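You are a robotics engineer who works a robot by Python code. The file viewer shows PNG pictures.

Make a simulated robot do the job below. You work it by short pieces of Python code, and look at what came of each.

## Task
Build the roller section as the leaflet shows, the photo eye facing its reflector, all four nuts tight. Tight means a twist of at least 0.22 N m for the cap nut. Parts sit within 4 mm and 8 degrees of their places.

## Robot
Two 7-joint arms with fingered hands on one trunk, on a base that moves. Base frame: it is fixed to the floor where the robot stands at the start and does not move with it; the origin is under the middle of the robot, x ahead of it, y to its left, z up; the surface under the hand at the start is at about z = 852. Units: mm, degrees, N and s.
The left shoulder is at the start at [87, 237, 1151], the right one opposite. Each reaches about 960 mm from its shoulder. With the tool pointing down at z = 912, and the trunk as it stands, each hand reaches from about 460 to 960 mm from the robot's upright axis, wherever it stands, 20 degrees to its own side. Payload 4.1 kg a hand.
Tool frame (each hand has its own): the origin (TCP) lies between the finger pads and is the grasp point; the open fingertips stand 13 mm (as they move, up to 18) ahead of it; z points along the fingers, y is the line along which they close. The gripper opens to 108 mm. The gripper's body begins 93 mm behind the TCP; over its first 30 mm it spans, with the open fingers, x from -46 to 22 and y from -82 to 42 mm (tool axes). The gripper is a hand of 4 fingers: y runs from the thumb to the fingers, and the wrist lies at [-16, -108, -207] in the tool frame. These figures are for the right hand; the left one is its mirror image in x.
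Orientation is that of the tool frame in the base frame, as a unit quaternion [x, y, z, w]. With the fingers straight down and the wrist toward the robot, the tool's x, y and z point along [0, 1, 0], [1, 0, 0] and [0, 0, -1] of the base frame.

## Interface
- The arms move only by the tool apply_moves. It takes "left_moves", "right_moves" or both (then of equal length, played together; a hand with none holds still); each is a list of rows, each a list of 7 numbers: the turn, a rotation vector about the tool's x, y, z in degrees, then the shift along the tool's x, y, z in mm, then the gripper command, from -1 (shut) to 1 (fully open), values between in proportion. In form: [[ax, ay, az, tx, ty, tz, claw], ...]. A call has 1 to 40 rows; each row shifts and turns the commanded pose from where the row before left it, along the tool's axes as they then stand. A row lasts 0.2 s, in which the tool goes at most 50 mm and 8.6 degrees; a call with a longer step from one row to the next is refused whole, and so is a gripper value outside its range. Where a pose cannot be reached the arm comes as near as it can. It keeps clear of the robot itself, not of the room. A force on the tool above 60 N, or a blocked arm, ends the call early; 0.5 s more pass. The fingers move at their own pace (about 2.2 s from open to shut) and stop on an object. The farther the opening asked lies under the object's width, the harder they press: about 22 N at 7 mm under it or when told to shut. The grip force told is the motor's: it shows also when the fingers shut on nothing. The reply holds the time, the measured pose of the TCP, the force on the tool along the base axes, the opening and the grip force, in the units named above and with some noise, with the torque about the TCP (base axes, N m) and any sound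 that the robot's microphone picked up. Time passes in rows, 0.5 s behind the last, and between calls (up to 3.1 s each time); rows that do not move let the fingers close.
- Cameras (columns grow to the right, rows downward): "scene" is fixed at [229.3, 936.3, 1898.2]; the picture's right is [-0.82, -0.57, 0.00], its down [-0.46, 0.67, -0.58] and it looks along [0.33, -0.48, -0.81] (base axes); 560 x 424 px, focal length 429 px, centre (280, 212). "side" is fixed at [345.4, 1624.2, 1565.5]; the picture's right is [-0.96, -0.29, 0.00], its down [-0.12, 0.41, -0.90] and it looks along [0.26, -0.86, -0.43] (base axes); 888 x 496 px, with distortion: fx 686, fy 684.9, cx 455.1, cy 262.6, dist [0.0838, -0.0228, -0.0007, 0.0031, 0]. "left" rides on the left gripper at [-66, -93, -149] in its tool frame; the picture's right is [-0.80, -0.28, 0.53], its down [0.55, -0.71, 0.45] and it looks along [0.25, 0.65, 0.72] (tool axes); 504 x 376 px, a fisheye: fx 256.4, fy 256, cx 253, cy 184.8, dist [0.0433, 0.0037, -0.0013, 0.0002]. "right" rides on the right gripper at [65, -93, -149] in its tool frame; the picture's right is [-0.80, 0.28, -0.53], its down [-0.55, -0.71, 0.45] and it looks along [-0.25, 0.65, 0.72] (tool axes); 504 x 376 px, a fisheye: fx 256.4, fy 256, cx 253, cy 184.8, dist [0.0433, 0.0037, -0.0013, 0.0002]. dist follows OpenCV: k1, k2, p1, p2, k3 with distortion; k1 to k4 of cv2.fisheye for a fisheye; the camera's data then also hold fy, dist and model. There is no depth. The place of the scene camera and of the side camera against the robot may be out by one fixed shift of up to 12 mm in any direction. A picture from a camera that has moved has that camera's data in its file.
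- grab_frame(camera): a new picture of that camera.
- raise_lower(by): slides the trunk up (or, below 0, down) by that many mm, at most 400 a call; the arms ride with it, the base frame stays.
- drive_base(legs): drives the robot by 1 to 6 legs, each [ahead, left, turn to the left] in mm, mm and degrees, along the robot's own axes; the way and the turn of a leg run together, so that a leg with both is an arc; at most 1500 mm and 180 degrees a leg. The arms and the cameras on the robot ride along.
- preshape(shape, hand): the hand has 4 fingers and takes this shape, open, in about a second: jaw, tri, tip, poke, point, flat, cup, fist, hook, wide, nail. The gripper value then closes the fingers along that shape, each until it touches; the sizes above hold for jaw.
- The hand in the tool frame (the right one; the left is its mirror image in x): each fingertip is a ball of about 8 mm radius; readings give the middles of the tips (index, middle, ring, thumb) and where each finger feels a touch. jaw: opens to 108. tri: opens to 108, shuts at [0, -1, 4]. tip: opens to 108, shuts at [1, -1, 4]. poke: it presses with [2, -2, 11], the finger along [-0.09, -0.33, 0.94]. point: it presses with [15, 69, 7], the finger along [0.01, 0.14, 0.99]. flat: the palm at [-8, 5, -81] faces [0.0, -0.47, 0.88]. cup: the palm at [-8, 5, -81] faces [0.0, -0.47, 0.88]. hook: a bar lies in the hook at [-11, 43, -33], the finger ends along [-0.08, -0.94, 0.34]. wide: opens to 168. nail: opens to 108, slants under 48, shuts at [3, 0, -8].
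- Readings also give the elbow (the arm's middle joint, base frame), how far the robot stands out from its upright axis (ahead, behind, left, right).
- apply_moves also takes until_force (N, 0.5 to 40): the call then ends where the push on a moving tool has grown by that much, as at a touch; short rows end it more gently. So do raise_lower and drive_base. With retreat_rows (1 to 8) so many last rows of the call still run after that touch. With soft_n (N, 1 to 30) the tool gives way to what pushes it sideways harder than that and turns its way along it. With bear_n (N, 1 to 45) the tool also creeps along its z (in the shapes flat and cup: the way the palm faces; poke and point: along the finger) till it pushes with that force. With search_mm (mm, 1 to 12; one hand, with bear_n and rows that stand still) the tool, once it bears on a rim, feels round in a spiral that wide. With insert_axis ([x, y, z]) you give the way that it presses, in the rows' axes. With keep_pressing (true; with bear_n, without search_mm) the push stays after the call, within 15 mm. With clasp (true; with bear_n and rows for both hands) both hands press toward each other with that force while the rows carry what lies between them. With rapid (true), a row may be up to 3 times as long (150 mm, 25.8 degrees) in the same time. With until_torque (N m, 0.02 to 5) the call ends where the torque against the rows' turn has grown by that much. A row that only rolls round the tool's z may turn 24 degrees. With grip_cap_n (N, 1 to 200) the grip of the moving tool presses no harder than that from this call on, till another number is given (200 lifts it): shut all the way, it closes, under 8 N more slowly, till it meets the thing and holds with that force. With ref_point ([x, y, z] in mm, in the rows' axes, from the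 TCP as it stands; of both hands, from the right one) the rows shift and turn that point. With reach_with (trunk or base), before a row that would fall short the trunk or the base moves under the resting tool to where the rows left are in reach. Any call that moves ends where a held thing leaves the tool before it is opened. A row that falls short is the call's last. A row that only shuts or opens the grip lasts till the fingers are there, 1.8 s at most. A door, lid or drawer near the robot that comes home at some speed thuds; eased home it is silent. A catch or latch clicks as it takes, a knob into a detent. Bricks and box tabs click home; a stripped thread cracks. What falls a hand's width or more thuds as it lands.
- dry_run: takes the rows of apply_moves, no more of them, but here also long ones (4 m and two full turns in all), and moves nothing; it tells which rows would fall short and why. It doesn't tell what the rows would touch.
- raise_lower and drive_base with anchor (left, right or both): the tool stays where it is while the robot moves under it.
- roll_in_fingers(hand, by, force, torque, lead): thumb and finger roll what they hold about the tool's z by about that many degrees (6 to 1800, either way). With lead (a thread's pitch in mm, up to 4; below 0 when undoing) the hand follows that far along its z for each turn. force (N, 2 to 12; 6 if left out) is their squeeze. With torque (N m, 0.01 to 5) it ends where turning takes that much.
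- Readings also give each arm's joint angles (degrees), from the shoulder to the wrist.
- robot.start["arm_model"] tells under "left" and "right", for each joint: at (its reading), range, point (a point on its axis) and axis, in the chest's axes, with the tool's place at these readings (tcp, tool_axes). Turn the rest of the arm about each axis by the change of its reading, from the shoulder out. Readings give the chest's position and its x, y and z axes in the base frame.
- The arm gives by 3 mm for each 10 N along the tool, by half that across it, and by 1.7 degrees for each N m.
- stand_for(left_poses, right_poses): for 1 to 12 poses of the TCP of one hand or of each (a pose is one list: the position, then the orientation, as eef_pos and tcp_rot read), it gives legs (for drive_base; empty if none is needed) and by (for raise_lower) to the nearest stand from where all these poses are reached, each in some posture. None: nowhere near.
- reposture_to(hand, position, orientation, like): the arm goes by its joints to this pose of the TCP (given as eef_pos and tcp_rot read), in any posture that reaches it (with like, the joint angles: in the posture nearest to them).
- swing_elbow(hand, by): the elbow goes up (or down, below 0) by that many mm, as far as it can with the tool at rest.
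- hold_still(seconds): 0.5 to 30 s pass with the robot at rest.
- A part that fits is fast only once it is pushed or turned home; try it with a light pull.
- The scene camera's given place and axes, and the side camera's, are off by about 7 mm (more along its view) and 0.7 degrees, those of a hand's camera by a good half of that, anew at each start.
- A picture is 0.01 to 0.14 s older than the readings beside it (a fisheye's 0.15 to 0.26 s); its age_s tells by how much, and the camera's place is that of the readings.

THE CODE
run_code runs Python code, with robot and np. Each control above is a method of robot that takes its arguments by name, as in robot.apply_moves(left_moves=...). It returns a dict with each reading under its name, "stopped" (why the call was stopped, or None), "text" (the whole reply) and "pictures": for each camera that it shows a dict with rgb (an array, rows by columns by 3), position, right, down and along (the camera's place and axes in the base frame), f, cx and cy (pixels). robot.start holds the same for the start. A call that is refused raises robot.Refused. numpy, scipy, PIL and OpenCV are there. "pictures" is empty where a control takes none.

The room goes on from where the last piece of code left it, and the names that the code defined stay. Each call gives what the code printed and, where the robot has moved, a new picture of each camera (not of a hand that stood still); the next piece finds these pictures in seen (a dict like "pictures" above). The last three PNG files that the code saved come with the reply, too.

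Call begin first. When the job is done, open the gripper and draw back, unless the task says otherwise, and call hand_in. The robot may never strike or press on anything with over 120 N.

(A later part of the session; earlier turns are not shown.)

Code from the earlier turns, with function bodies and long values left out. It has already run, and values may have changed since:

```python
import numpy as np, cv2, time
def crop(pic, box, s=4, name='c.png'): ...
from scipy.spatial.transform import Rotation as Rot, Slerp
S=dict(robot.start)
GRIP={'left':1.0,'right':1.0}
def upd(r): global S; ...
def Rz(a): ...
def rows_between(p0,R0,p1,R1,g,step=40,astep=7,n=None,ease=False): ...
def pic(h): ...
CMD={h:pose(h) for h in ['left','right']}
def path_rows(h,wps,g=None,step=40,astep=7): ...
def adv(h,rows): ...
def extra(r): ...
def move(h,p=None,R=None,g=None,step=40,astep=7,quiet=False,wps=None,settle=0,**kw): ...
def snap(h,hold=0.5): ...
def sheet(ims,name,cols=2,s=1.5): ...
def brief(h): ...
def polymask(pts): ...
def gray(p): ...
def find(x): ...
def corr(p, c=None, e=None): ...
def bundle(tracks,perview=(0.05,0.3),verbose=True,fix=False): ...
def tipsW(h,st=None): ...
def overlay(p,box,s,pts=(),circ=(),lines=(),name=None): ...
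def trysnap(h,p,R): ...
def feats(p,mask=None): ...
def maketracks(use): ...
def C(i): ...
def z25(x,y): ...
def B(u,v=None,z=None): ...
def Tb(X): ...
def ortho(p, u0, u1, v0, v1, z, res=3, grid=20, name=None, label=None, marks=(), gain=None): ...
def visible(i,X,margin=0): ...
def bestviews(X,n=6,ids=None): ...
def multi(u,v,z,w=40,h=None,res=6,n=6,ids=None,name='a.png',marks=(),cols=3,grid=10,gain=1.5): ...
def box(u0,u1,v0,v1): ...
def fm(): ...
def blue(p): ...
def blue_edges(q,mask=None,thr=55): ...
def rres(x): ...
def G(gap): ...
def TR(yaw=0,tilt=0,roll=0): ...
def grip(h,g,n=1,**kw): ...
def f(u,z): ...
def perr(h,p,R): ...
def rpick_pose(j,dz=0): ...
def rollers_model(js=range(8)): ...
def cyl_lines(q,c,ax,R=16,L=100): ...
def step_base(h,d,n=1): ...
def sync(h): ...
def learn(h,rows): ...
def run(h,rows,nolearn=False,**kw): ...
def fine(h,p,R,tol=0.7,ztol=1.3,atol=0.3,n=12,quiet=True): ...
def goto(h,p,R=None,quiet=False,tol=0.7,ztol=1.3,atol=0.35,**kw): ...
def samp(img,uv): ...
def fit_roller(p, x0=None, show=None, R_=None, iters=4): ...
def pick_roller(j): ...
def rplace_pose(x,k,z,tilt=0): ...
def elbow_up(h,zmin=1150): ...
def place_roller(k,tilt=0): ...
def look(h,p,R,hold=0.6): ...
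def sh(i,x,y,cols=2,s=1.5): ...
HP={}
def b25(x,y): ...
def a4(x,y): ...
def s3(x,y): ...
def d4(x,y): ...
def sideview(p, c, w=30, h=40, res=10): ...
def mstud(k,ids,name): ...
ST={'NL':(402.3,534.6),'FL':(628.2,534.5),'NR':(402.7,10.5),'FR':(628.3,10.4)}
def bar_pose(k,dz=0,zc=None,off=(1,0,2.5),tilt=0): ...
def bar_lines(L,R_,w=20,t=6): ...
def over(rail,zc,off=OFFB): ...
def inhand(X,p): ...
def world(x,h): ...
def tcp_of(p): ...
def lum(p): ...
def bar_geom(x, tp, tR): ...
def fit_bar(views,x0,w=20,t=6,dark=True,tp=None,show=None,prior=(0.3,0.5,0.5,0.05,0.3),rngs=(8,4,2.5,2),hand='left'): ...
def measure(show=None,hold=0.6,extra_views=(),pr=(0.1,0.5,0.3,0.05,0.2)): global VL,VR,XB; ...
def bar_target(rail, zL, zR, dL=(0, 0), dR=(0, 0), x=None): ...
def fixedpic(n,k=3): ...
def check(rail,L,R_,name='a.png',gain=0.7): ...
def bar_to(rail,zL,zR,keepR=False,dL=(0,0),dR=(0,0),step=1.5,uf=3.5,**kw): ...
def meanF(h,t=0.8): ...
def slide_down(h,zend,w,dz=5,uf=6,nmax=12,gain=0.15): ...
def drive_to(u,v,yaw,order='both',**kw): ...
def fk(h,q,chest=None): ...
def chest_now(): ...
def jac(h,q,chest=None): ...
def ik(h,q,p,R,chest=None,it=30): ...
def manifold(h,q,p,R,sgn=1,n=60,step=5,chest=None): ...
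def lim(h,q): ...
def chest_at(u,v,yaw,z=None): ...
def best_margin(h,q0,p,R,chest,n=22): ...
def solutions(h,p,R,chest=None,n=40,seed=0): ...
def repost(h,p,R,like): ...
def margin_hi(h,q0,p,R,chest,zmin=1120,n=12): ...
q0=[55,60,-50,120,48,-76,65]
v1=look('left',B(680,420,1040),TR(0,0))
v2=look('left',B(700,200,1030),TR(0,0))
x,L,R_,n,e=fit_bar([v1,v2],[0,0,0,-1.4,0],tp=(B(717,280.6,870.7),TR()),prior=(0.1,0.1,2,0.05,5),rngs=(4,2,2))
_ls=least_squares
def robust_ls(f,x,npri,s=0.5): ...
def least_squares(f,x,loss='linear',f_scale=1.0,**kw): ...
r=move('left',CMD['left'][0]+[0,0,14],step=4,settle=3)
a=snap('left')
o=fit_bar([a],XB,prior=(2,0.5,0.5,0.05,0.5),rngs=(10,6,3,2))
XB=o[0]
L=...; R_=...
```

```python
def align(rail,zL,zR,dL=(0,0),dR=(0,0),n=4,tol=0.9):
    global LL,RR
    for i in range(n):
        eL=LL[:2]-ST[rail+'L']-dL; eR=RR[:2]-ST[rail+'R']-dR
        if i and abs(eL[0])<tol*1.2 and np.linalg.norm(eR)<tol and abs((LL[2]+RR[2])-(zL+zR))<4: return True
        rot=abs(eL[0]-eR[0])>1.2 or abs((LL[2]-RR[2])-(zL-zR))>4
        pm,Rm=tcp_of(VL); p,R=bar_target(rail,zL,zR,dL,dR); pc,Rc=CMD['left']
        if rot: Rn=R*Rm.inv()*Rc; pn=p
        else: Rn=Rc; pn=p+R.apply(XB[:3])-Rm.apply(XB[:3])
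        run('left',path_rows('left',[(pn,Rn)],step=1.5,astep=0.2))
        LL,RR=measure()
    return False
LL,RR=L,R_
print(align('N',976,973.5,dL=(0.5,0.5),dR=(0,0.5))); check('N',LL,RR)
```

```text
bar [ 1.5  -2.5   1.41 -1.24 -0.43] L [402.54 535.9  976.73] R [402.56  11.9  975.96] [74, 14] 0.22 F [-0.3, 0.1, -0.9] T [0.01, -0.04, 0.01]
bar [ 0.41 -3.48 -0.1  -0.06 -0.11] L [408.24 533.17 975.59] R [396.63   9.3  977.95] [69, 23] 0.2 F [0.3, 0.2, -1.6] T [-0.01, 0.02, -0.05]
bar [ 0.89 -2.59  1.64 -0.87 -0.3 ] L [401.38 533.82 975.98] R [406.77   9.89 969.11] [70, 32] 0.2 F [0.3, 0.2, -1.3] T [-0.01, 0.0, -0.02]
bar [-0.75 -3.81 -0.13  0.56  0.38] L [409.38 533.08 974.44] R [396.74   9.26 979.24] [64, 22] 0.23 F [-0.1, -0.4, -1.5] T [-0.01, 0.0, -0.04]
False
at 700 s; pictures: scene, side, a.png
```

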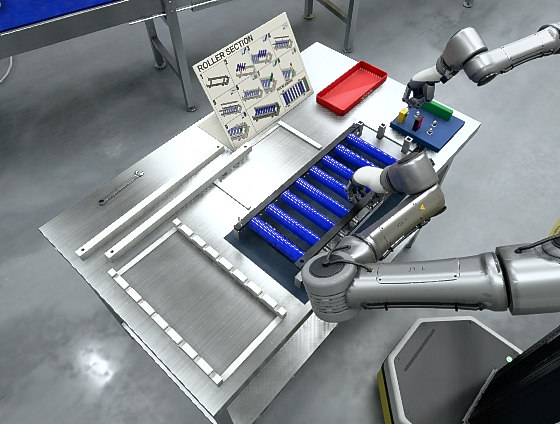

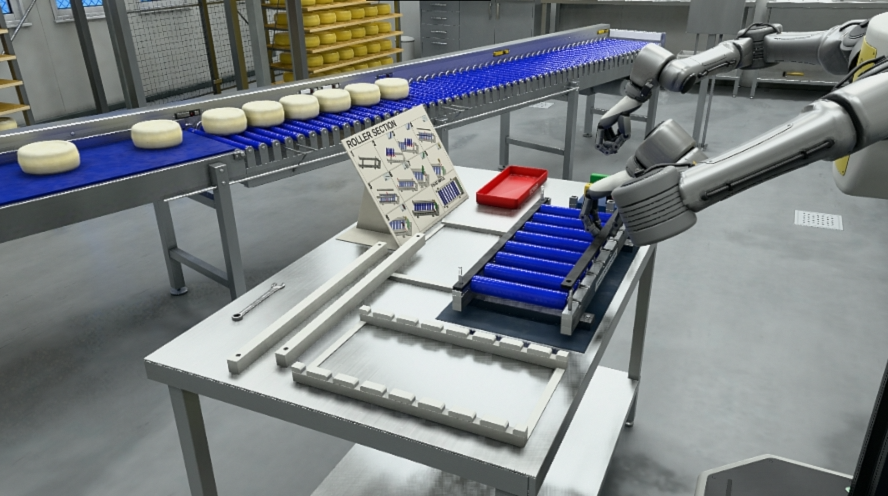

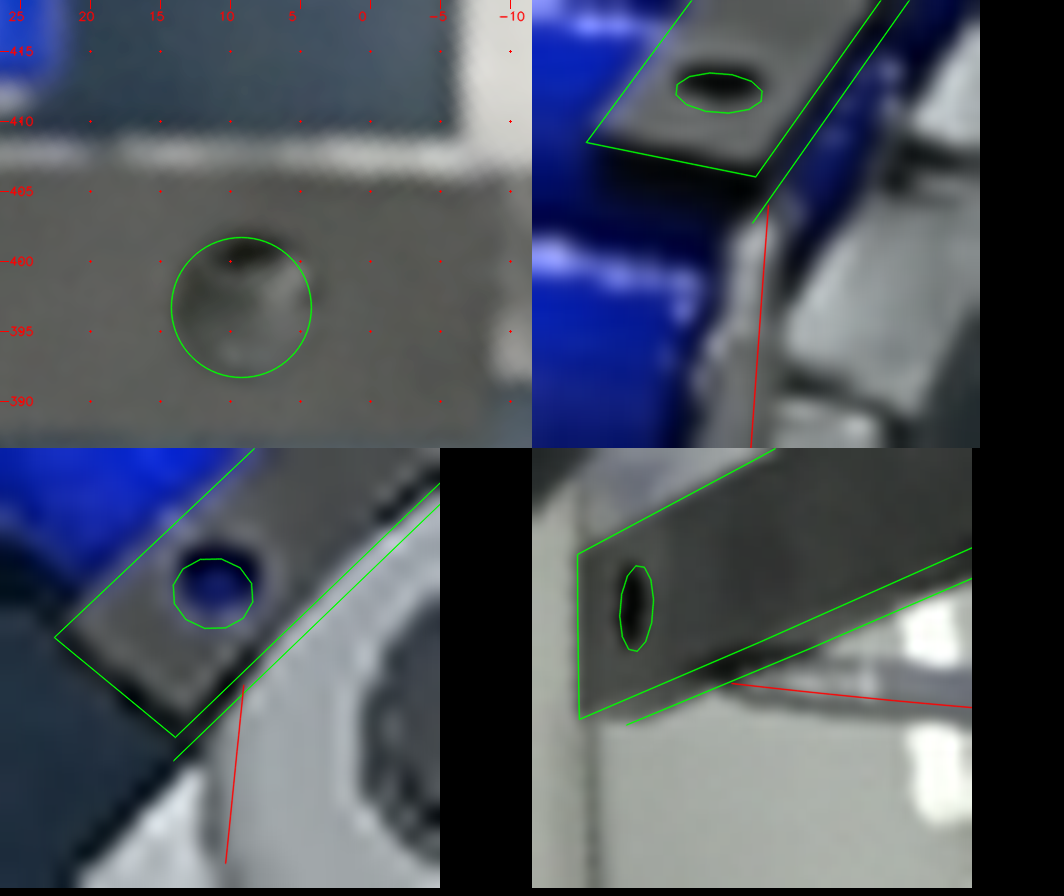

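```python
for i in range(8):
    a=snap('left',0.5+0.1*(i%3)); o=fit_bar([a],XB,prior=(2,0.5,0.5,0.05,1),rngs=(8,4,2)); print(S['time'],o[0],S['left_fingertips'],S['left_grip_force'])
```

```text
700.8 [-0.74 -3.84 -0.12  0.5   0.34] [[-10.3, 10.3, 3.8], [8.7, 12.0, 3.8], [28.9, 12.5, -0.1], [1.2, -17.9, 3.1]] 22.0
701.4 [-0.74 -3.96 -0.53  0.51  0.37] [[-10.3, 10.3, 3.8], [8.7, 12.0, 3.8], [28.9, 12.5, -0.1], [1.2, -17.9, 3.1]] 22.8
702.0 [-0.75 -3.87 -0.27  0.52  0.42] [[-10.3, 10.3, 3.8], [8.7, 12.0, 3.8], [28.9, 12.5, -0.1], [1.2, -17.9, 3.1]] 22.5
702.6 [-0.74 -3.85 -0.21  0.48  0.38] [[-10.3, 10.3, 3.8], [8.7, 12.0, 3.8], [28.9, 12.5, -0.1], [0.7, -18.4, 3.5]] 21.8
703.2 [-0.73 -4.3  -0.56  0.53  0.17] [[-10.3, 10.3, 3.8], [8.7, 12.0, 3.8], [28.9, 12.5, -0.1], [0.7, -18.4, 3.5]] 22.3
703.9 [-0.74 -4.33 -0.67  0.43  0.14] [[-10.3, 10.3, 3.8], [8.7, 12.0, 3.8], [28.9, 12.5, -0.1], [0.7, -18.4, 3.5]] 22.2
704.4 [-0.74 -4.32 -0.65  0.4   0.12] [[-10.3, 10.3, 3.8], [8.7, 12.0, 3.8], [28.9, 12.5, -0.1], [0.7, -18.4, 3.5]] 22.6
705.0 [-0.74 -4.21 -0.49  0.41  0.14] [[-10.3, 10.3, 3.8], [8.7, 12.0, 3.8], [28.9, 12.5, -0.1], [0.7, -18.4, 3.5]] 21.4
at 705 s; pictures: scene, side
```

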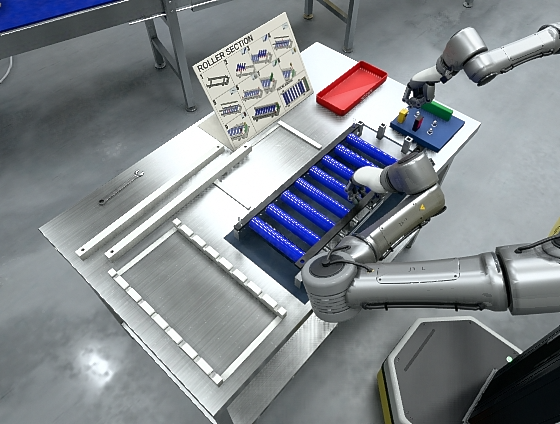

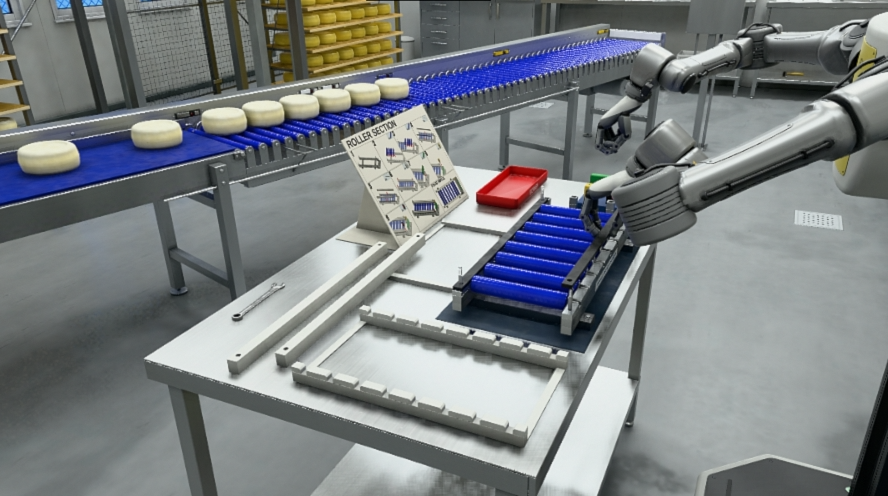

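```python
def yawnow():
    global XB
    a=snap('left',0.5); o=fit_bar([a],XB,prior=(3,0.3,0.5,0.02,1),rngs=(8,4,2)); XB=o[0]; return np.round(o[0][1:],2),np.round([o[1][0],o[2][0]],1),S['left_elbow']
move('left',CMD['left'][0]+[0,0,10],step=2,quiet=True); print(yawnow())
for d,n in [((0,0,0),2),((0,0,0),2),((0,0,-2),2),((0,0,2),2),((0,0,-2),2),((0,0,2),2),((1,0,0),2),((-1,0,0),2),((0,1,0),2),((0,-1,0),2),((0,0,-5),10),((0,0,5),10)]:
    run('left',rows_between(*CMD['left'],CMD['left'][0]+B(d),CMD['left'][1],GRIP['left'],n=n)); print(d,n,yawnow())
```

```text
(array([-4.13, -0.4 ,  0.5 ,  0.14]), array([408.6, 396.8]), [342.0, 587.4, 1185.9])
(0, 0, 0) 2 (array([-4.23, -0.52,  0.32,  0.1 ]), array([407.7, 397.4]), [342.0, 587.4, 1185.9])
(0, 0, 0) 2 (array([-4.18, -0.5 ,  0.2 ,  0.07]), array([407.2, 398. ]), [342.0, 587.4, 1185.9])
(0, 0, -2) 2 (array([-4.31, -0.7 ,  0.24,  0.13]), array([406.5, 396.9]), [342.7, 586.4, 1180.7])
(0, 0, 2) 2 (array([-6.38, -0.67, -0.95,  0.09]), array([398.4, 399.9]), [342.3, 587.8, 1181.4])
(0, 0, -2) 2 (array([-4.35, -1.19, -0.56, -0.52]), array([402.4, 400.6]), [342.4, 587.1, 1183.8])
(0, 0, 2) 2 (array([-4.36, -1.2 , -0.61, -0.55]), array([401.8, 400.2]), [343.6, 586.8, 1182.7])
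(1, 0, 0) 2 (array([-4.06, -0.73, -0.68, -0.66]), array([402.2, 401.3]), [343.6, 586.8, 1182.7])
(-1, 0, 0) 2 (array([-4.09, -0.72, -0.65, -0.63]), array([401.5, 400.3]), [339.3, 587.8, 1183.6])
(0, 1, 0) 2 (array([-4.2 , -0.96, -0.62, -0.62]), array([403.8, 401.4]), [342.3, 588.0, 1184.3])
(0, -1, 0) 2 (array([-3.79, -0.52, -0.03, -0.19]), array([405.5, 398.3]), [342.3, 588.0, 1184.3])
(0, 0, -5) 10 (array([-3.86, -0.6 , -0.01, -0.33]), array([405.6, 398.2]), [342.7, 589.3, 1180.3])
(0, 0, 5) 10 (array([-4.57, -1.33, -0.8 , -0.54]), array([400.6, 401.4]), [343.0, 591.2, 1180.1])
at 727 s; pictures: scene, left, side
```

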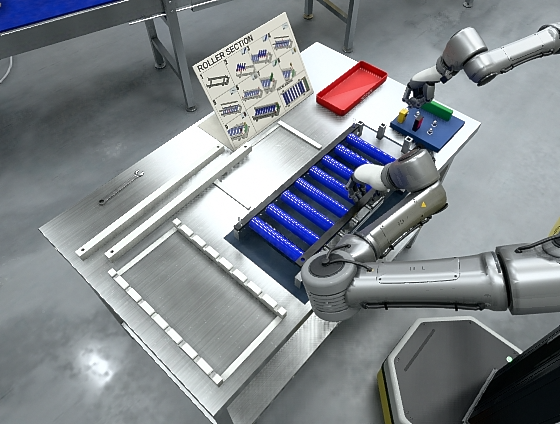

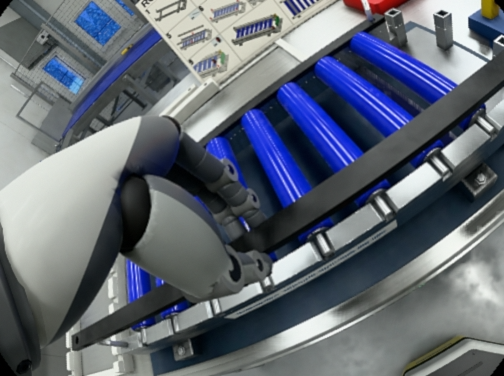

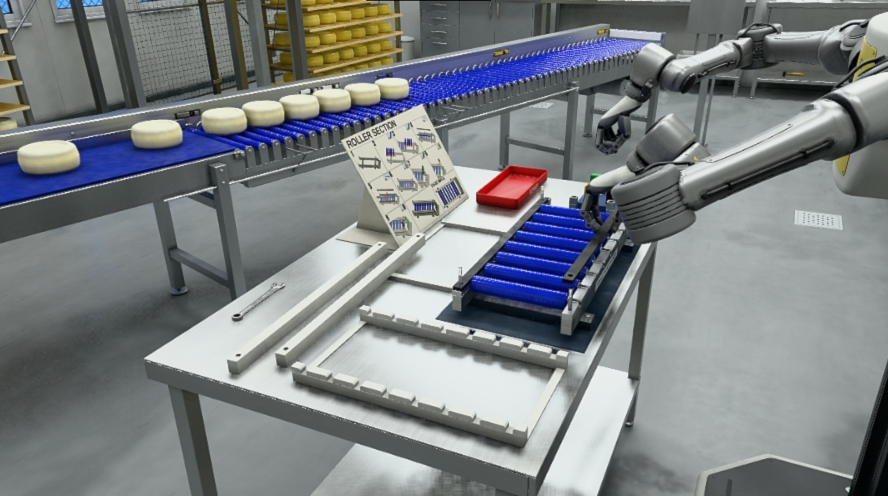

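```python
grip('left',-1,2,grip_cap_n=200); print(yawnow())
for d,n in [((0,0,-2),2),((0,0,2),2),((0,0,-2),2),((0,0,2),2),((1,0,0),2),((-1,0,0),2),((0,0,-4),4),((0,0,4),4)]:
    run('left',rows_between(*CMD['left'],CMD['left'][0]+B(d),CMD['left'][1],GRIP['left'],n=n)); print(d,n,yawnow(),S['left_grip_force'])
```

```text
left t=728.0 pos=[438.4 215.1 986.6] eul=[-0.17  0.15 -8.51] F=[1.1, -0.4, -1.4] T=[0.03, 0.0, 0.0] gap=11.4 gf=22.4 elb=[ 343.  591. 1180.] stop=None [[-9.9, 10.7, 4.5], [8.7, 11.8, 4.2], [26.5, 11.5, -2.1], [1.2, -19.8, 3.4]] 
(array([-4.6 , -1.28,  1.57,  0.22]), array([411.5, 390.5]), [343.0, 591.2, 1180.1])
(0, 0, -2) 2 (array([-4.68, -1.37,  1.48,  0.31]), array([411.3, 390. ]), [339.6, 589.0, 1178.9]) 22.2
(0, 0, 2) 2 (array([-4.51, -1.2 ,  1.4 ,  0.21]), array([411.1, 391.9]), [342.3, 584.6, 1184.4]) 21.8
(0, 0, -2) 2 (array([-8.29, -0.83,  0.31,  0.22]), array([401.1, 391. ]), [343.0, 588.3, 1184.7]) 22.4
(0, 0, 2) 2 (array([-9.18, -1.  ,  0.45,  0.25]), array([401.8, 390. ]), [343.0, 588.3, 1184.7]) 22.0
(1, 0, 0) 2 (array([-8.13, -1.54,  1.02,  0.04]), array([408.5, 391. ]), [342.5, 588.3, 1184.0]) 22.1
(-1, 0, 0) 2 (array([-8.19, -1.78,  0.87,  0.08]), array([406.2, 389.7]), [343.5, 589.3, 1183.9]) 22.3
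(0, 0, -4) 4 (array([-7.05, -2.08,  0.91,  0.09]), array([407.1, 391. ]), [343.1, 587.6, 1184.8]) 22.1
(0, 0, 4) 4 (array([-6.87, -2.13,  0.9 ,  0.13]), array([406.9, 391.2]), [342.9, 587.1, 1184.8]) 21.3
at 741 s; pictures: scene, side
```

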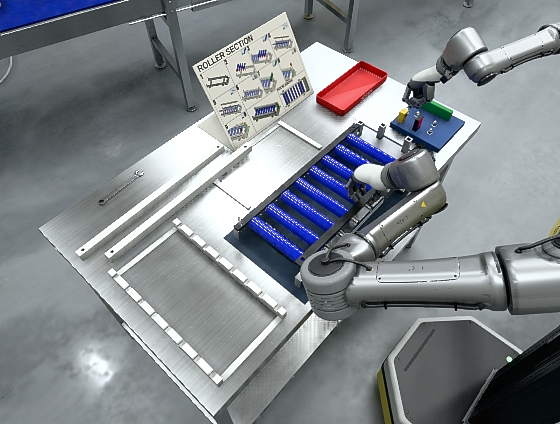

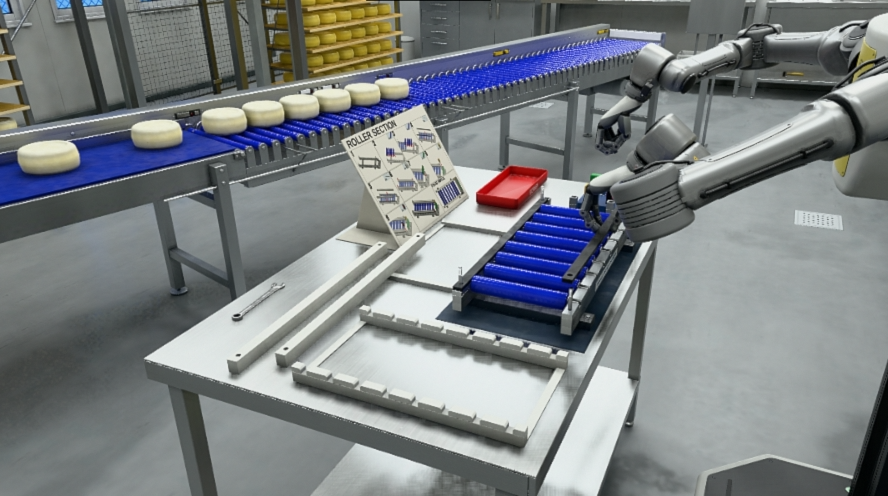

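```python
grip('left',-1,2,grip_cap_n=13); print(yawnow())
for d,n in [((0,0,-2),2),((0,0,2),2),((0,0,-2),2),((0,0,2),2),((1,0,0),2),((-1,0,0),2)]:
    r=run('left',rows_between(*CMD['left'],CMD['left'][0]+B(d),CMD['left'][1],GRIP['left'],n=n)); print(d,n,yawnow(),S['left_grip_force'])
print(r.get('left_touch'),S['left_fingertips'])
```

```text
left t=741.5 pos=[438.2 215.5 984.9] eul=[-0.17  0.15 -8.51] F=[-0.8, 0.3, -2.2] T=[0.03, -0.02, 0.01] gap=11.1 gf=13.8 elb=[ 343.  587. 1185.] stop=None [[-9.4, 12.3, 4.2], [10.9, 11.5, 3.5], [28.4, 13.6, -0.2], [0.9, -19.0, 3.8]] 
(array([-6.76, -2.12,  1.03,  0.12]), array([407.6, 390.7]), [342.9, 587.1, 1184.8])
(0, 0, -2) 2 (array([-5.29, -2.06,  0.84,  0.23]), array([408. , 392.6]), [342.9, 589.0, 1183.7]) 13.2
(0, 0, 2) 2 (array([-4.57, -1.22,  1.07,  0.1 ]), array([409.7, 392.3]), [343.0, 589.4, 1185.9]) 13.0
(0, 0, -2) 2 (array([-4.36, -0.77,  1.04, -0.1 ]), array([410.7, 393.4]), [343.3, 587.5, 1181.8]) 12.8
(0, 0, 2) 2 (array([-4.21, -0.52,  1.16, -0.09]), array([409.9, 391.5]), [343.0, 588.0, 1184.0]) 13.7
(1, 0, 0) 2 (array([-3.97, -0.29,  1.12, -0.1 ]), array([410. , 391.9]), [343.0, 588.0, 1184.0]) 13.2
(-1, 0, 0) 2 (array([-4.09, -0.37,  1.03,  0.04]), array([409.4, 392.2]), [343.0, 588.0, 1184.0]) 13.0
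[[-8.7, 6.9, 4.8], [9.5, 7.5, 5.5], [28.1, 7.0, -0.3], [1.4, -13.2, 4.1]] [[-9.7, 12.9, 5.0], [9.4, 13.9, 4.9], [27.8, 13.5, 0.6], [0.8, -18.6, 3.9]]
at 750 s; pictures: scene, side
```

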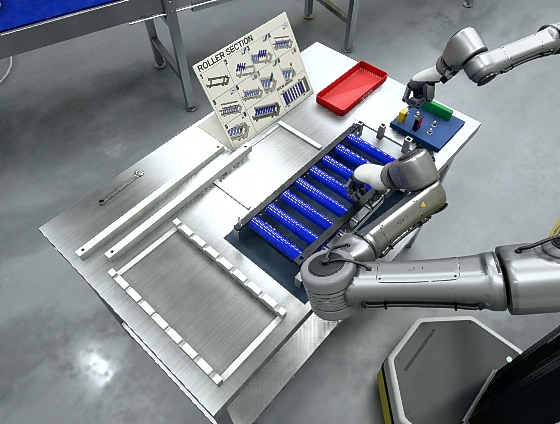

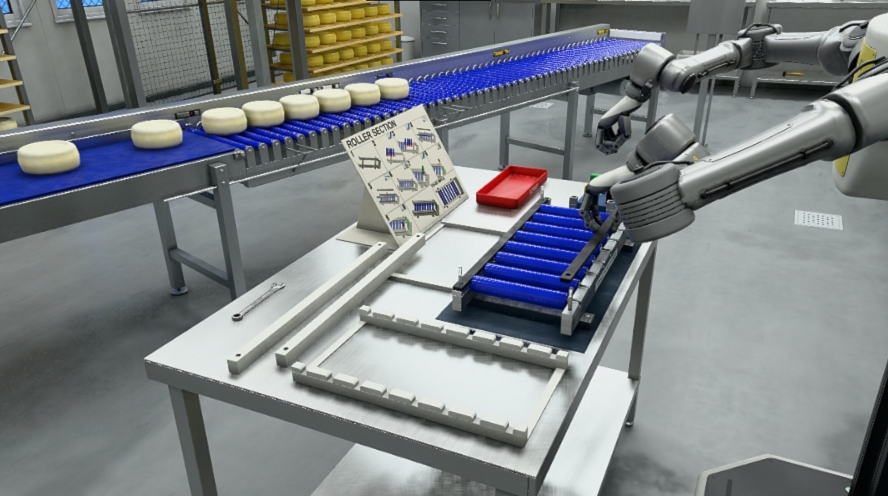

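```python
LL,RR=measure()
print(align('N',982,975,dL=(0.5,0.5),dR=(0,0.5),n=5)); check('N',LL,RR)
```

```text
bar [ 0.69 -2.92  1.51  0.75 -0.88] L [409.33 533.56 986.3 ] R [394.68   9.81 980.1 ] [68, 26] 0.24 F [0.2, -0.4, -0.6] T [0.02, 0.02, -0.01]
bar [ 0.87 -2.92  1.5   1.02 -0.08] L [404.85 534.72 980.32] R [401.55  10.74 976.94] [63, 18] 0.19 F [0.2, 0.5, -1.0] T [-0.02, -0.01, -0.01]
bar [ 0.97 -3.29  1.3   0.5  -0.2 ] L [400.35 533.87 980.82] R [405.91   9.91 976.83] [66, 31] 0.2 F [-0.4, 0.8, -0.9] T [-0.02, 0.01, -0.01]
bar [ 0.74 -2.85  2.02  0.42 -0.07] L [402.47 533.94 981.27] R [404.51   9.99 974.43] [66, 28] 0.2 F [0.5, -0.1, -1.8] T [0.0, 0.01, -0.01]
bar [ 0.35 -2.49  2.7   0.35 -0.26] L [403.16 534.14 982.83] R [401.78  10.23 973.64] [69, 16] 0.21 F [-1.0, 0.2, -1.0] T [-0.01, 0.05, -0.02]
bar [-0.02 -2.56  2.6  -0.03 -0.15] L [398.89 534.32 980.47] R [405.28  10.39 975.13] [66, 30] 0.23 F [0.6, -0.3, -1.3] T [-0.03, -0.01, 0.03]
False
at 761 s; pictures: scene, left, side, a.png
```

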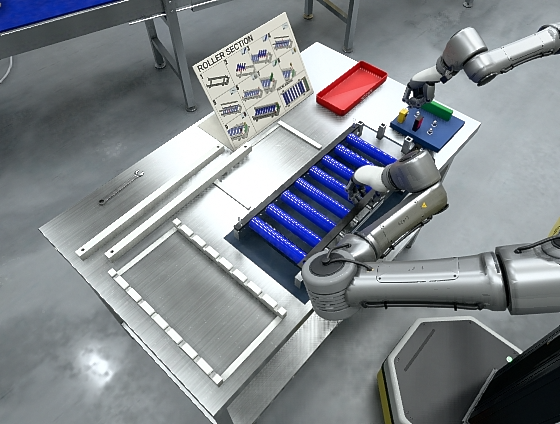

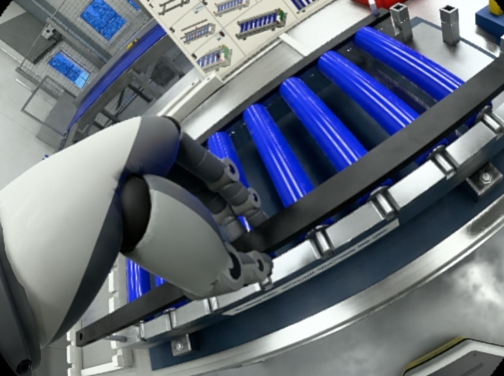

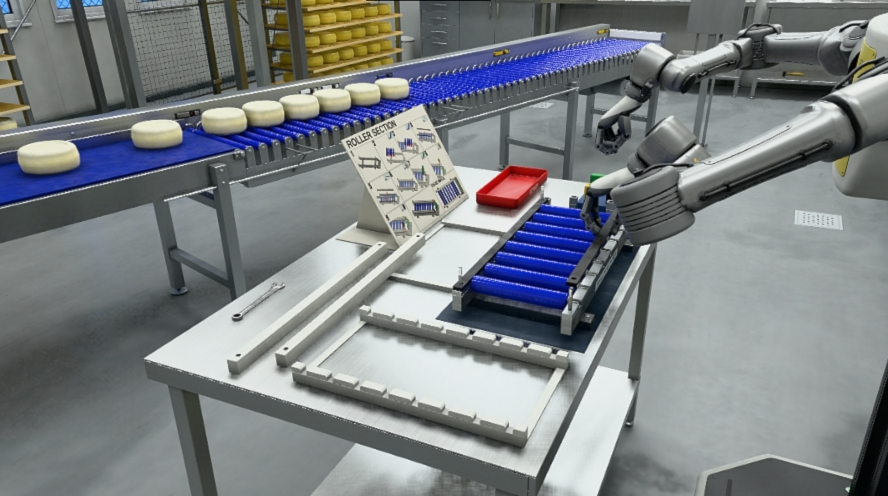

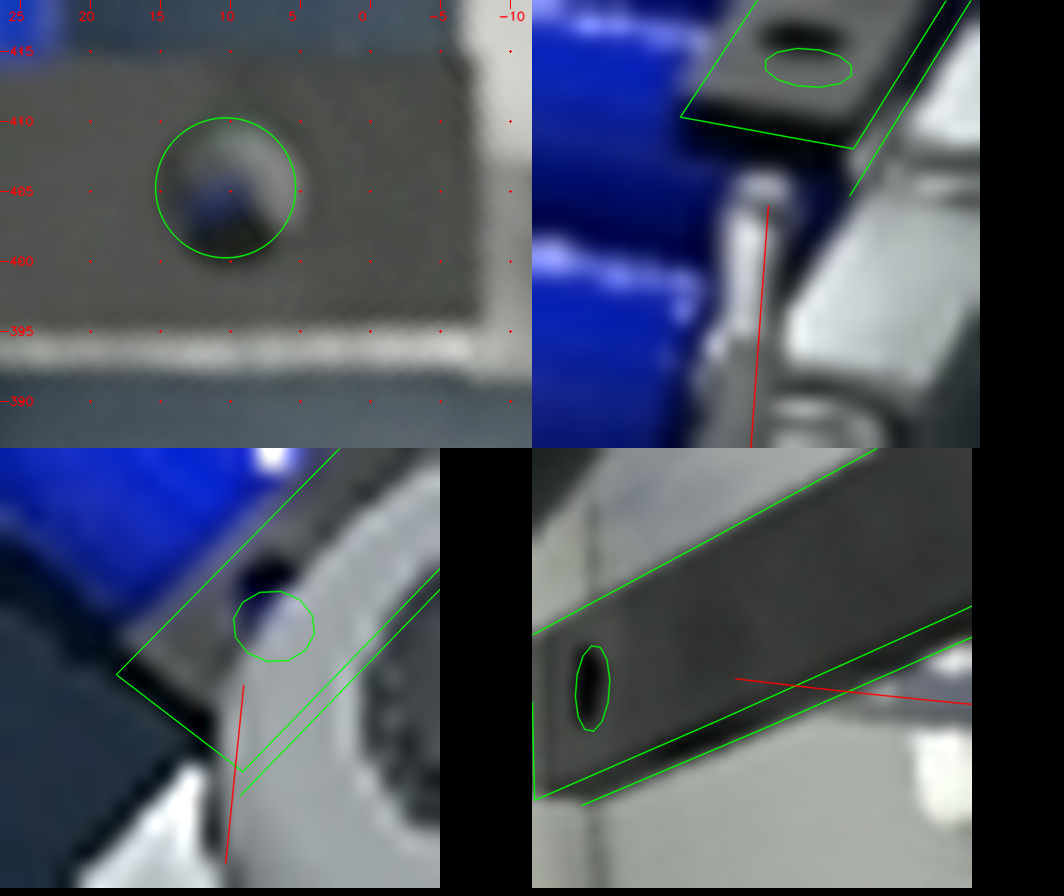

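```python
def shift_end(end,rail,z,d=(0,0),gain=1.0,step=2,uf=None):
    # translate so that this end's hole goes over its stud
    X=RR if end=='R' else LL; e=np.r_[np.array(ST[rail+end])+d,z]-X
    pm=tcp_of(VL)[0]; pc,Rc=CMD['left']; base=0.5*(pm+pc)
    kw={'until_force':uf} if uf else {}
    return run('left',path_rows('left',[(base+B(e*[gain,gain,1]),Rc)],step=step),nolearn=True,**kw)
for i in range(4):
    shift_end('R','N',972.5,(0,0.3)); LL,RR=measure(hold=0.5)
    if np.linalg.norm(RR[:2]-ST['NR']-[0,0.3])<1.0: break
if np.linalg.norm(RR[:2]-ST['NR']-[0,0.3])<1.3:
    shift_end('R','N',964.5,(0,0.3),gain=0.5,step=3); LL,RR=measure(hold=0.5)
check('N',LL,RR)
```

```text
bar [-0.68 -3.44  1.2   0.23 -0.18] L [397.92 534.78 980.49] R [402.14  10.84 973.53] [67, 17] 0.21 F [-0.2, 0.0, -1.9] T [-0.02, -0.01, 0.0]
bar [-0.32 -3.23  1.09  0.44 -0.17] L [399.35 534.98 969.68] R [402.16  11.02 964.11] [75, 15] 0.2 F [-0.2, 0.1, -1.9] T [0.0, 0.01, -0.06]
at 764 s; pictures: scene, left, side, a.png
```

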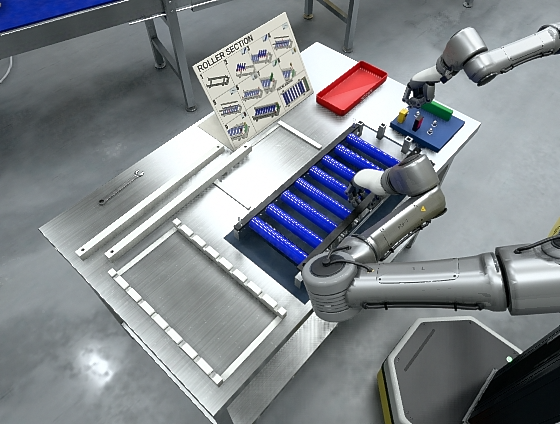

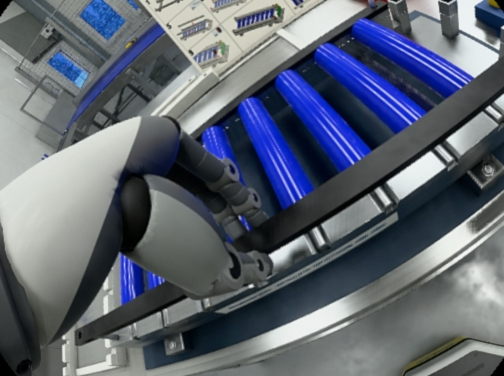

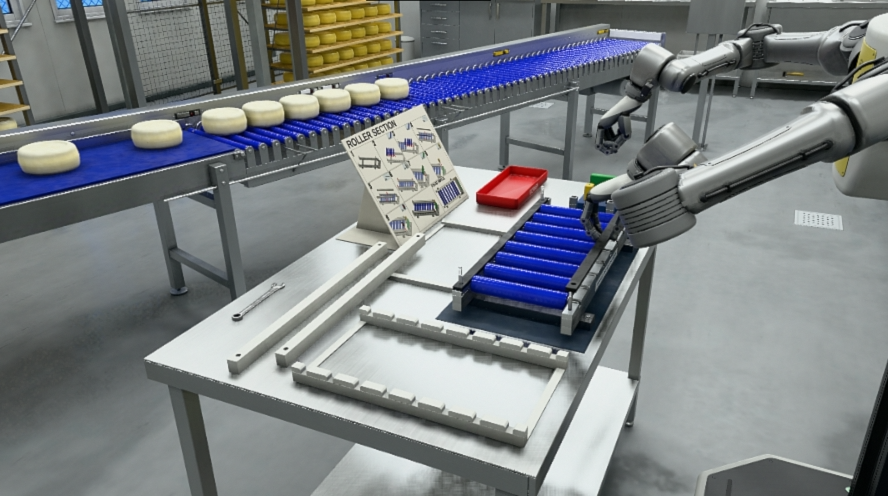

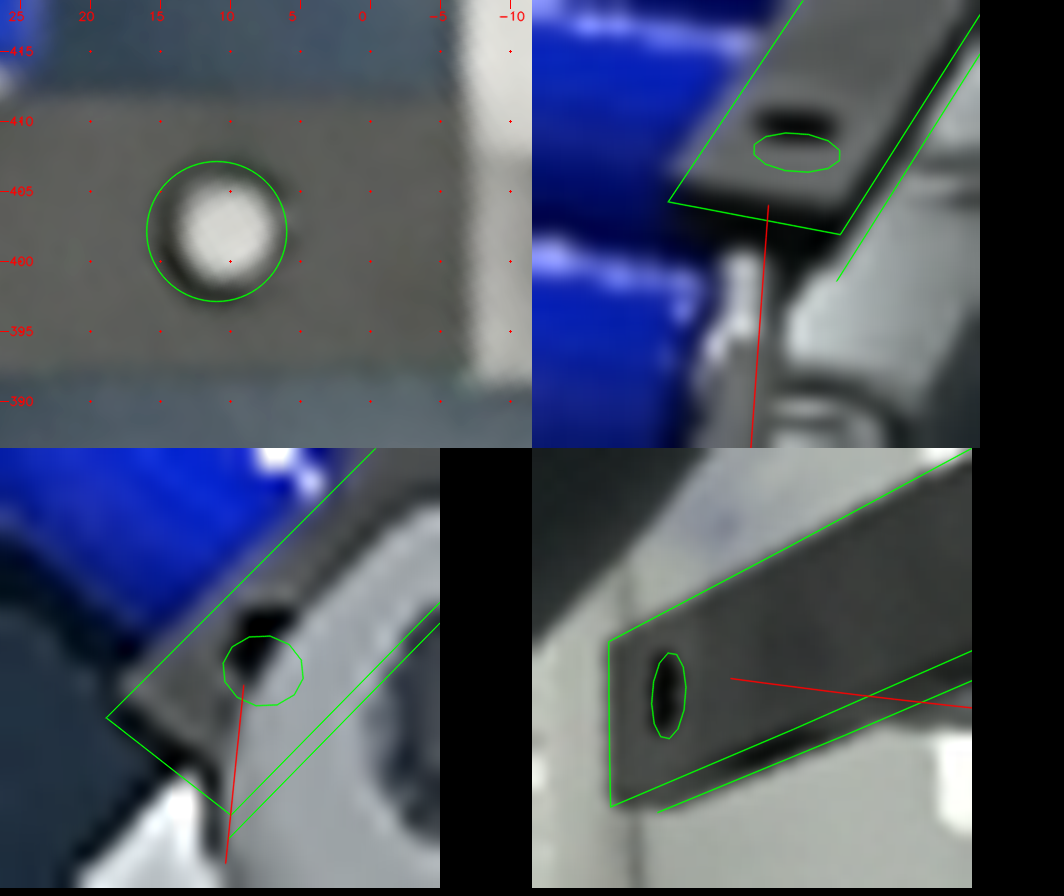

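```python
def swing_left(rail,du=0.3,dz=0,rot=True):
    e=ST[rail+'L'][0]+du-LL[0]; pm=tcp_of(VL)[0]; pc,Rc=CMD['left']; base=0.5*(pm+pc)
    Rn=Rz(-np.degrees(e/524))*Rc if rot and abs(e)>2 else Rc
    eR=np.array(ST[rail+'R'])-RR[:2]
    return run('left',path_rows('left',[(base+B(e/2+eR[0]/2,0.5*(eR[1]+0.3),dz),Rn)],step=1.5,astep=0.2),nolearn=True)
for i in range(5):
    if abs(LL[0]-ST['NL'][0]-0.3)<1.0: break
    swing_left('N',dz=np.clip(970-LL[2],-1,1)); LL,RR=measure(hold=0.5)
if abs(LL[0]-ST['NL'][0]-0.3)<1.0:
    pm=tcp_of(VL)[0]; run('left',path_rows('left',[(0.5*(pm+CMD['left'][0])+[0,0,-9],None)],step=3),nolearn=True); LL,RR=measure(hold=0.5)
check('N',LL,RR)
```

```text
bar [ 0.65 -3.34  1.4   0.37  0.09] L [404.34 534.95 969.78] R [402.42  10.97 966.44] [78, 17] 0.38 F [-0.1, -1.1, -1.6] T [-0.01, -0.01, 0.01]
bar [-0.24 -3.5   1.17  0.38  0.11] L [403.69 534.34 970.37] R [402.15  10.36 966.72] [75, 16] 0.36 F [0.3, 0.2, -1.4] T [0.0, 0.01, 0.03]
bar [-0.29 -3.71  0.73  0.41  0.19] L [403.62 534.3  970.44] R [401.79  10.31 967.54] [74, 18] 0.25 F [-0.3, 0.1, -1.2] T [0.0, 0.01, 0.01]
bar [-0.27 -3.46  1.47  0.37  0.01] L [404.12 534.49 970.22] R [402.75  10.52 965.68] [75, 15] 0.38 F [0.0, 0.0, -1.3] T [0.0, 0.02, 0.0]
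bar [-1.5  -3.21  2.47 -0.11 -0.88] L [401.39 534.42 973.23] R [403.99  10.59 960.24] [74, 22] 0.38 F [-0.1, 0.6, -1.7] T [-0.04, -0.01, -0.01]
at 771 s; pictures: scene, side, a.png
```

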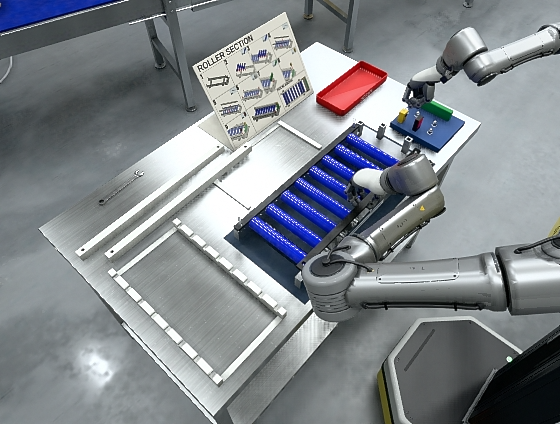

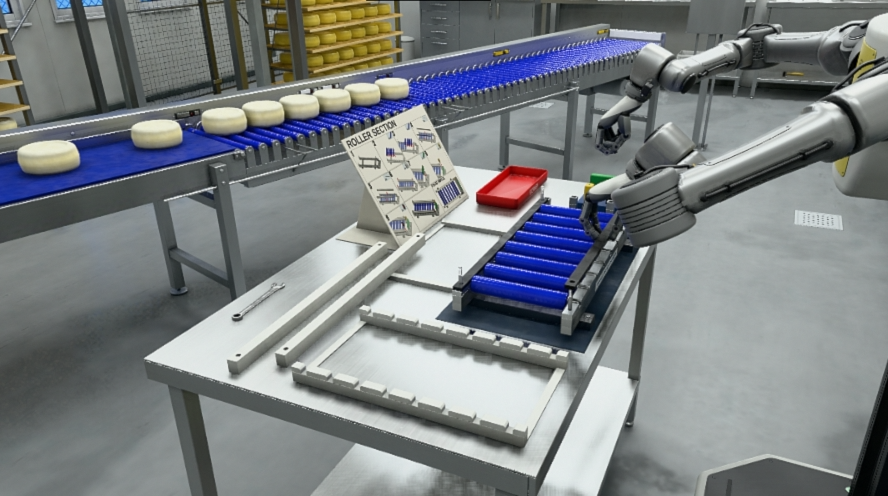

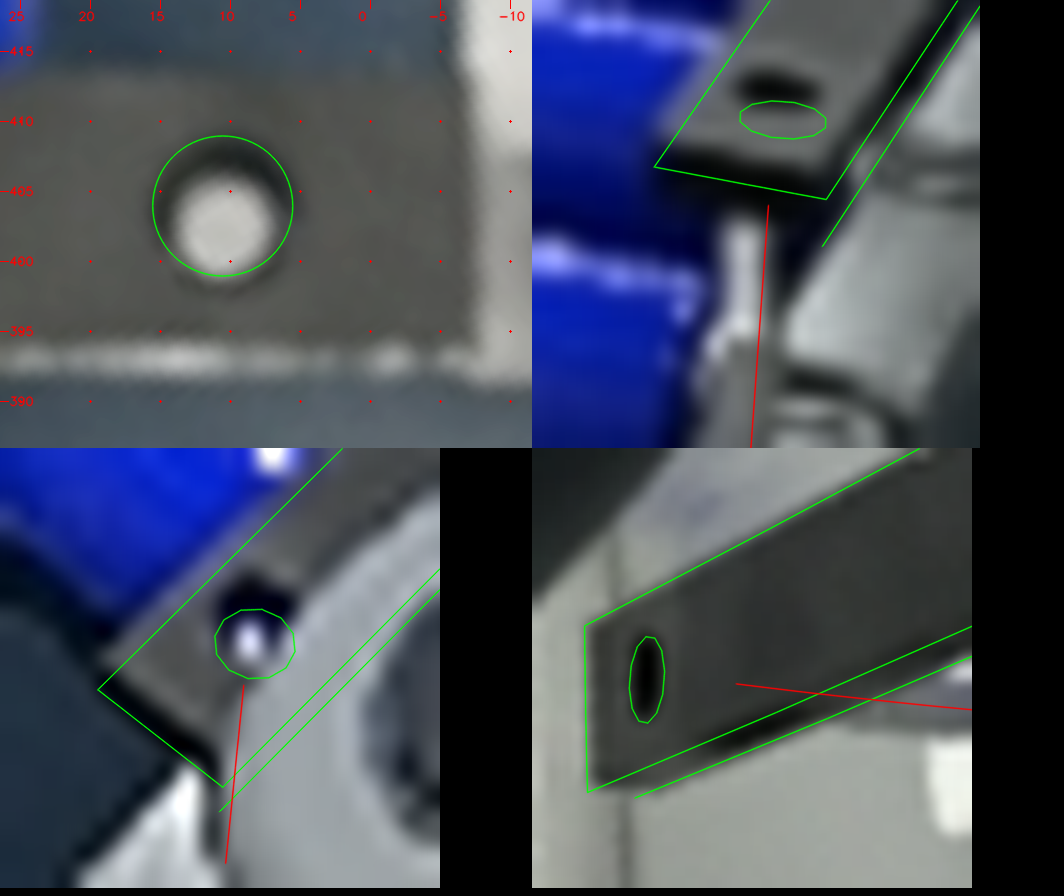

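```python
pm=tcp_of(VL)[0]; run('left',path_rows('left',[(0.5*(pm+CMD['left'][0])+B(0.3,0.2,-12),None)],step=2),nolearn=True,until_force=5); LL,RR=measure(hold=0.5)
check('N',LL,RR)
```

```text
bar [ 1.59 -2.58  2.03  0.39 -0.67] L [405.18 536.07 958.96] R [402.77  12.17 948.8 ] [69, 19] 0.17 F [-0.7, -1.3, -0.4] T [-0.04, 0.0, 0.02]
at 773 s; pictures: scene, left, side, a.png
```

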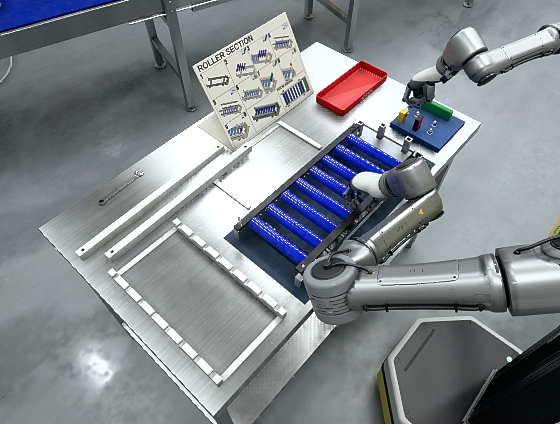

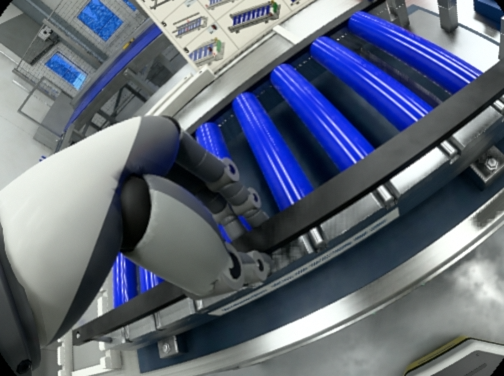

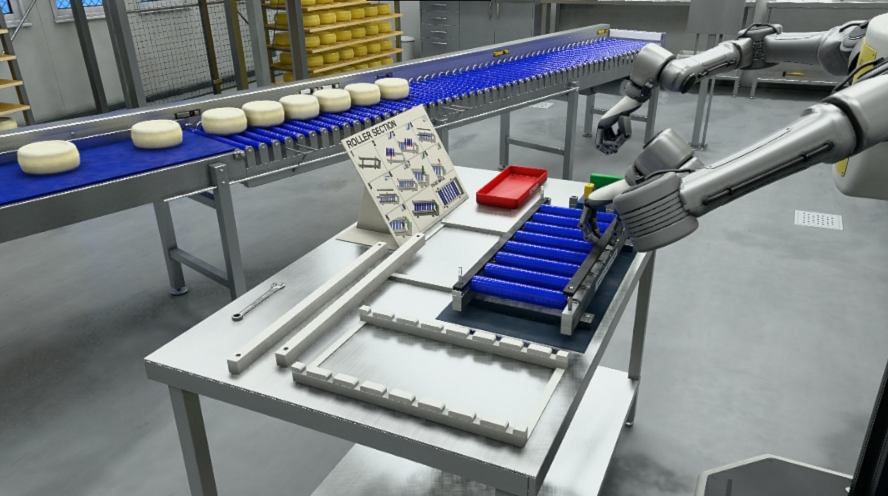

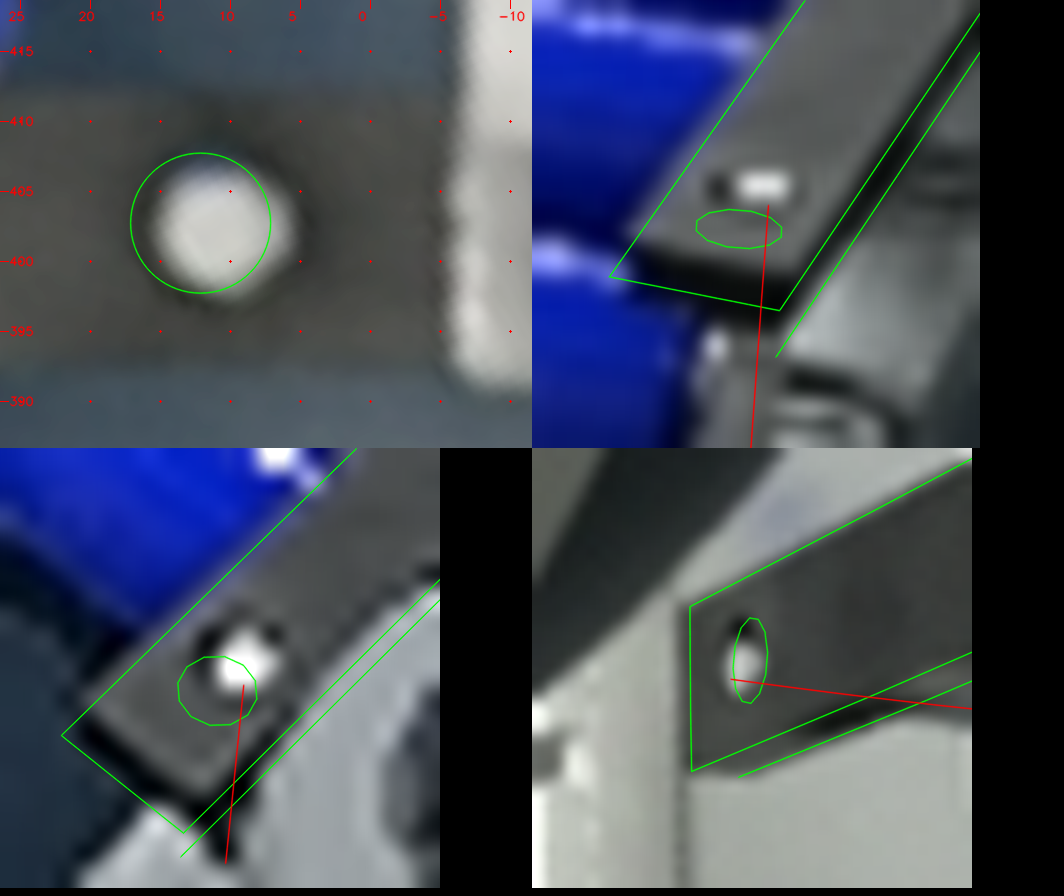

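```python
pm=tcp_of(VL)[0]; pc,Rc=CMD['left']
Rn=Rot.from_rotvec(np.radians(-0.9)*B(1,0,0))*Rc
run('left',path_rows('left',[(0.5*(pm+pc)+B(-0.7,-0.7,-5),Rn)],step=1.5,astep=0.3),nolearn=True,until_force=6)
print(slide_down('left',936.5,1.3,nmax=7))
LL,RR=measure(); print(S.get('left_touch'))
```

```text
z 949.7 [405.72 273.43] F [-0.06  0.17 -1.32] [-0.01, -0.01, 0.02]
 z 945.8 [405.47 272.28] F [-0.07 -0.01 -1.36] [0.03, 0.0, 0.05]
 z 941.7 [407.81 270.68] F [-0.71  0.27 -1.44] [0.01, 0.0, 0.03]
 z 935.1 [406.08 272.26] F [-0.73 -0.2  -0.55] [0.0, -0.01, -0.03]
True
bar [ 0.25 -2.08  3.38  0.09 -2.25] L [403.63 534.95 940.75] R [404.16  11.23 923.69] [48, 38] 0.25 F [-1.3, 0.8, -0.8] T [0.03, -0.01, 0.01]
[[-7.3, 7.3, 4.8], [8.5, 6.4, 5.7], [29.4, 9.8, 3.9], [1.2, -13.0, 3.6]]
at 781 s; pictures: scene, left, side
```

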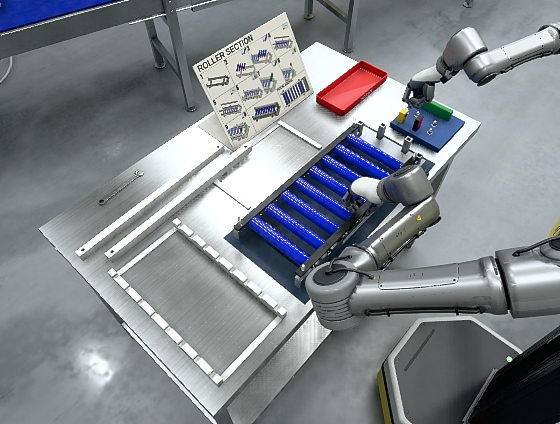

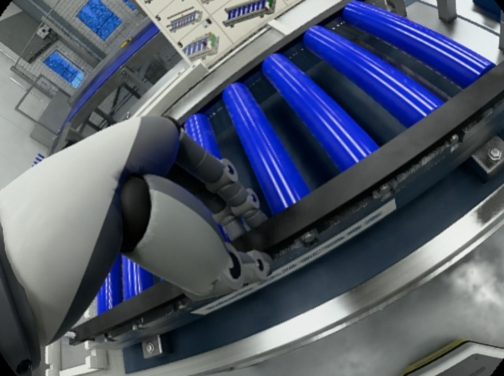

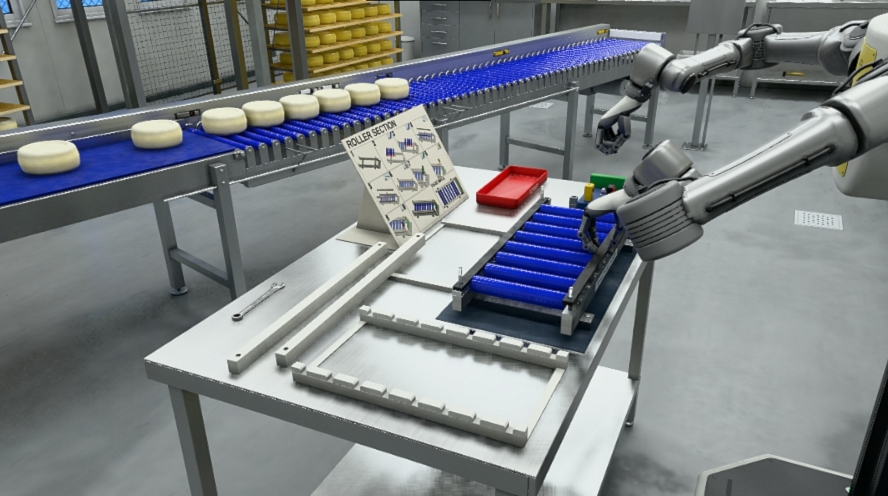

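```python
r=grip('left',G(32),3)
move('left',CMD['left'][0]+[0,0,30],step=6,quiet=True)
move('left',B(450,400,1030),TR(0,0),quiet=True)
a=snap('left'); b=snap('right',0)
print(fit_bar([a,b],[0,0,0,0,0],tp=(B(402.5,272.5,921.5),TR()),prior=(0.3,0.3,0.1,0.3,0.1),rngs=(3,2,2)))
crop(fixedpic('side'),(420,170,660,350),5,'b.png')
```

```text
left t=783.0 pos=[439.4 216.1 936.1] eul=[-0.33  0.14 -7.46] F=[0.6, -0.6, 0.6] T=[0.05, -0.03, 0.02] gap=29.3 gf=0.1 elb=[ 330.  587. 1154.] stop=None [[-9.1, 23.8, 5.2], [10.6, 23.7, 5.3], [28.5, 23.5, 0.1], [2.5, -25.2, 3.4]] 
(array([ 1.65,  0.64,  3.47, -0.08,  0.02]), array([402.77, 536.14, 917.96]), array([403.51,  12.15, 918.1 ]), [63, 38], 0.21)
at 786 s; pictures: scene, left, side, b.png
```

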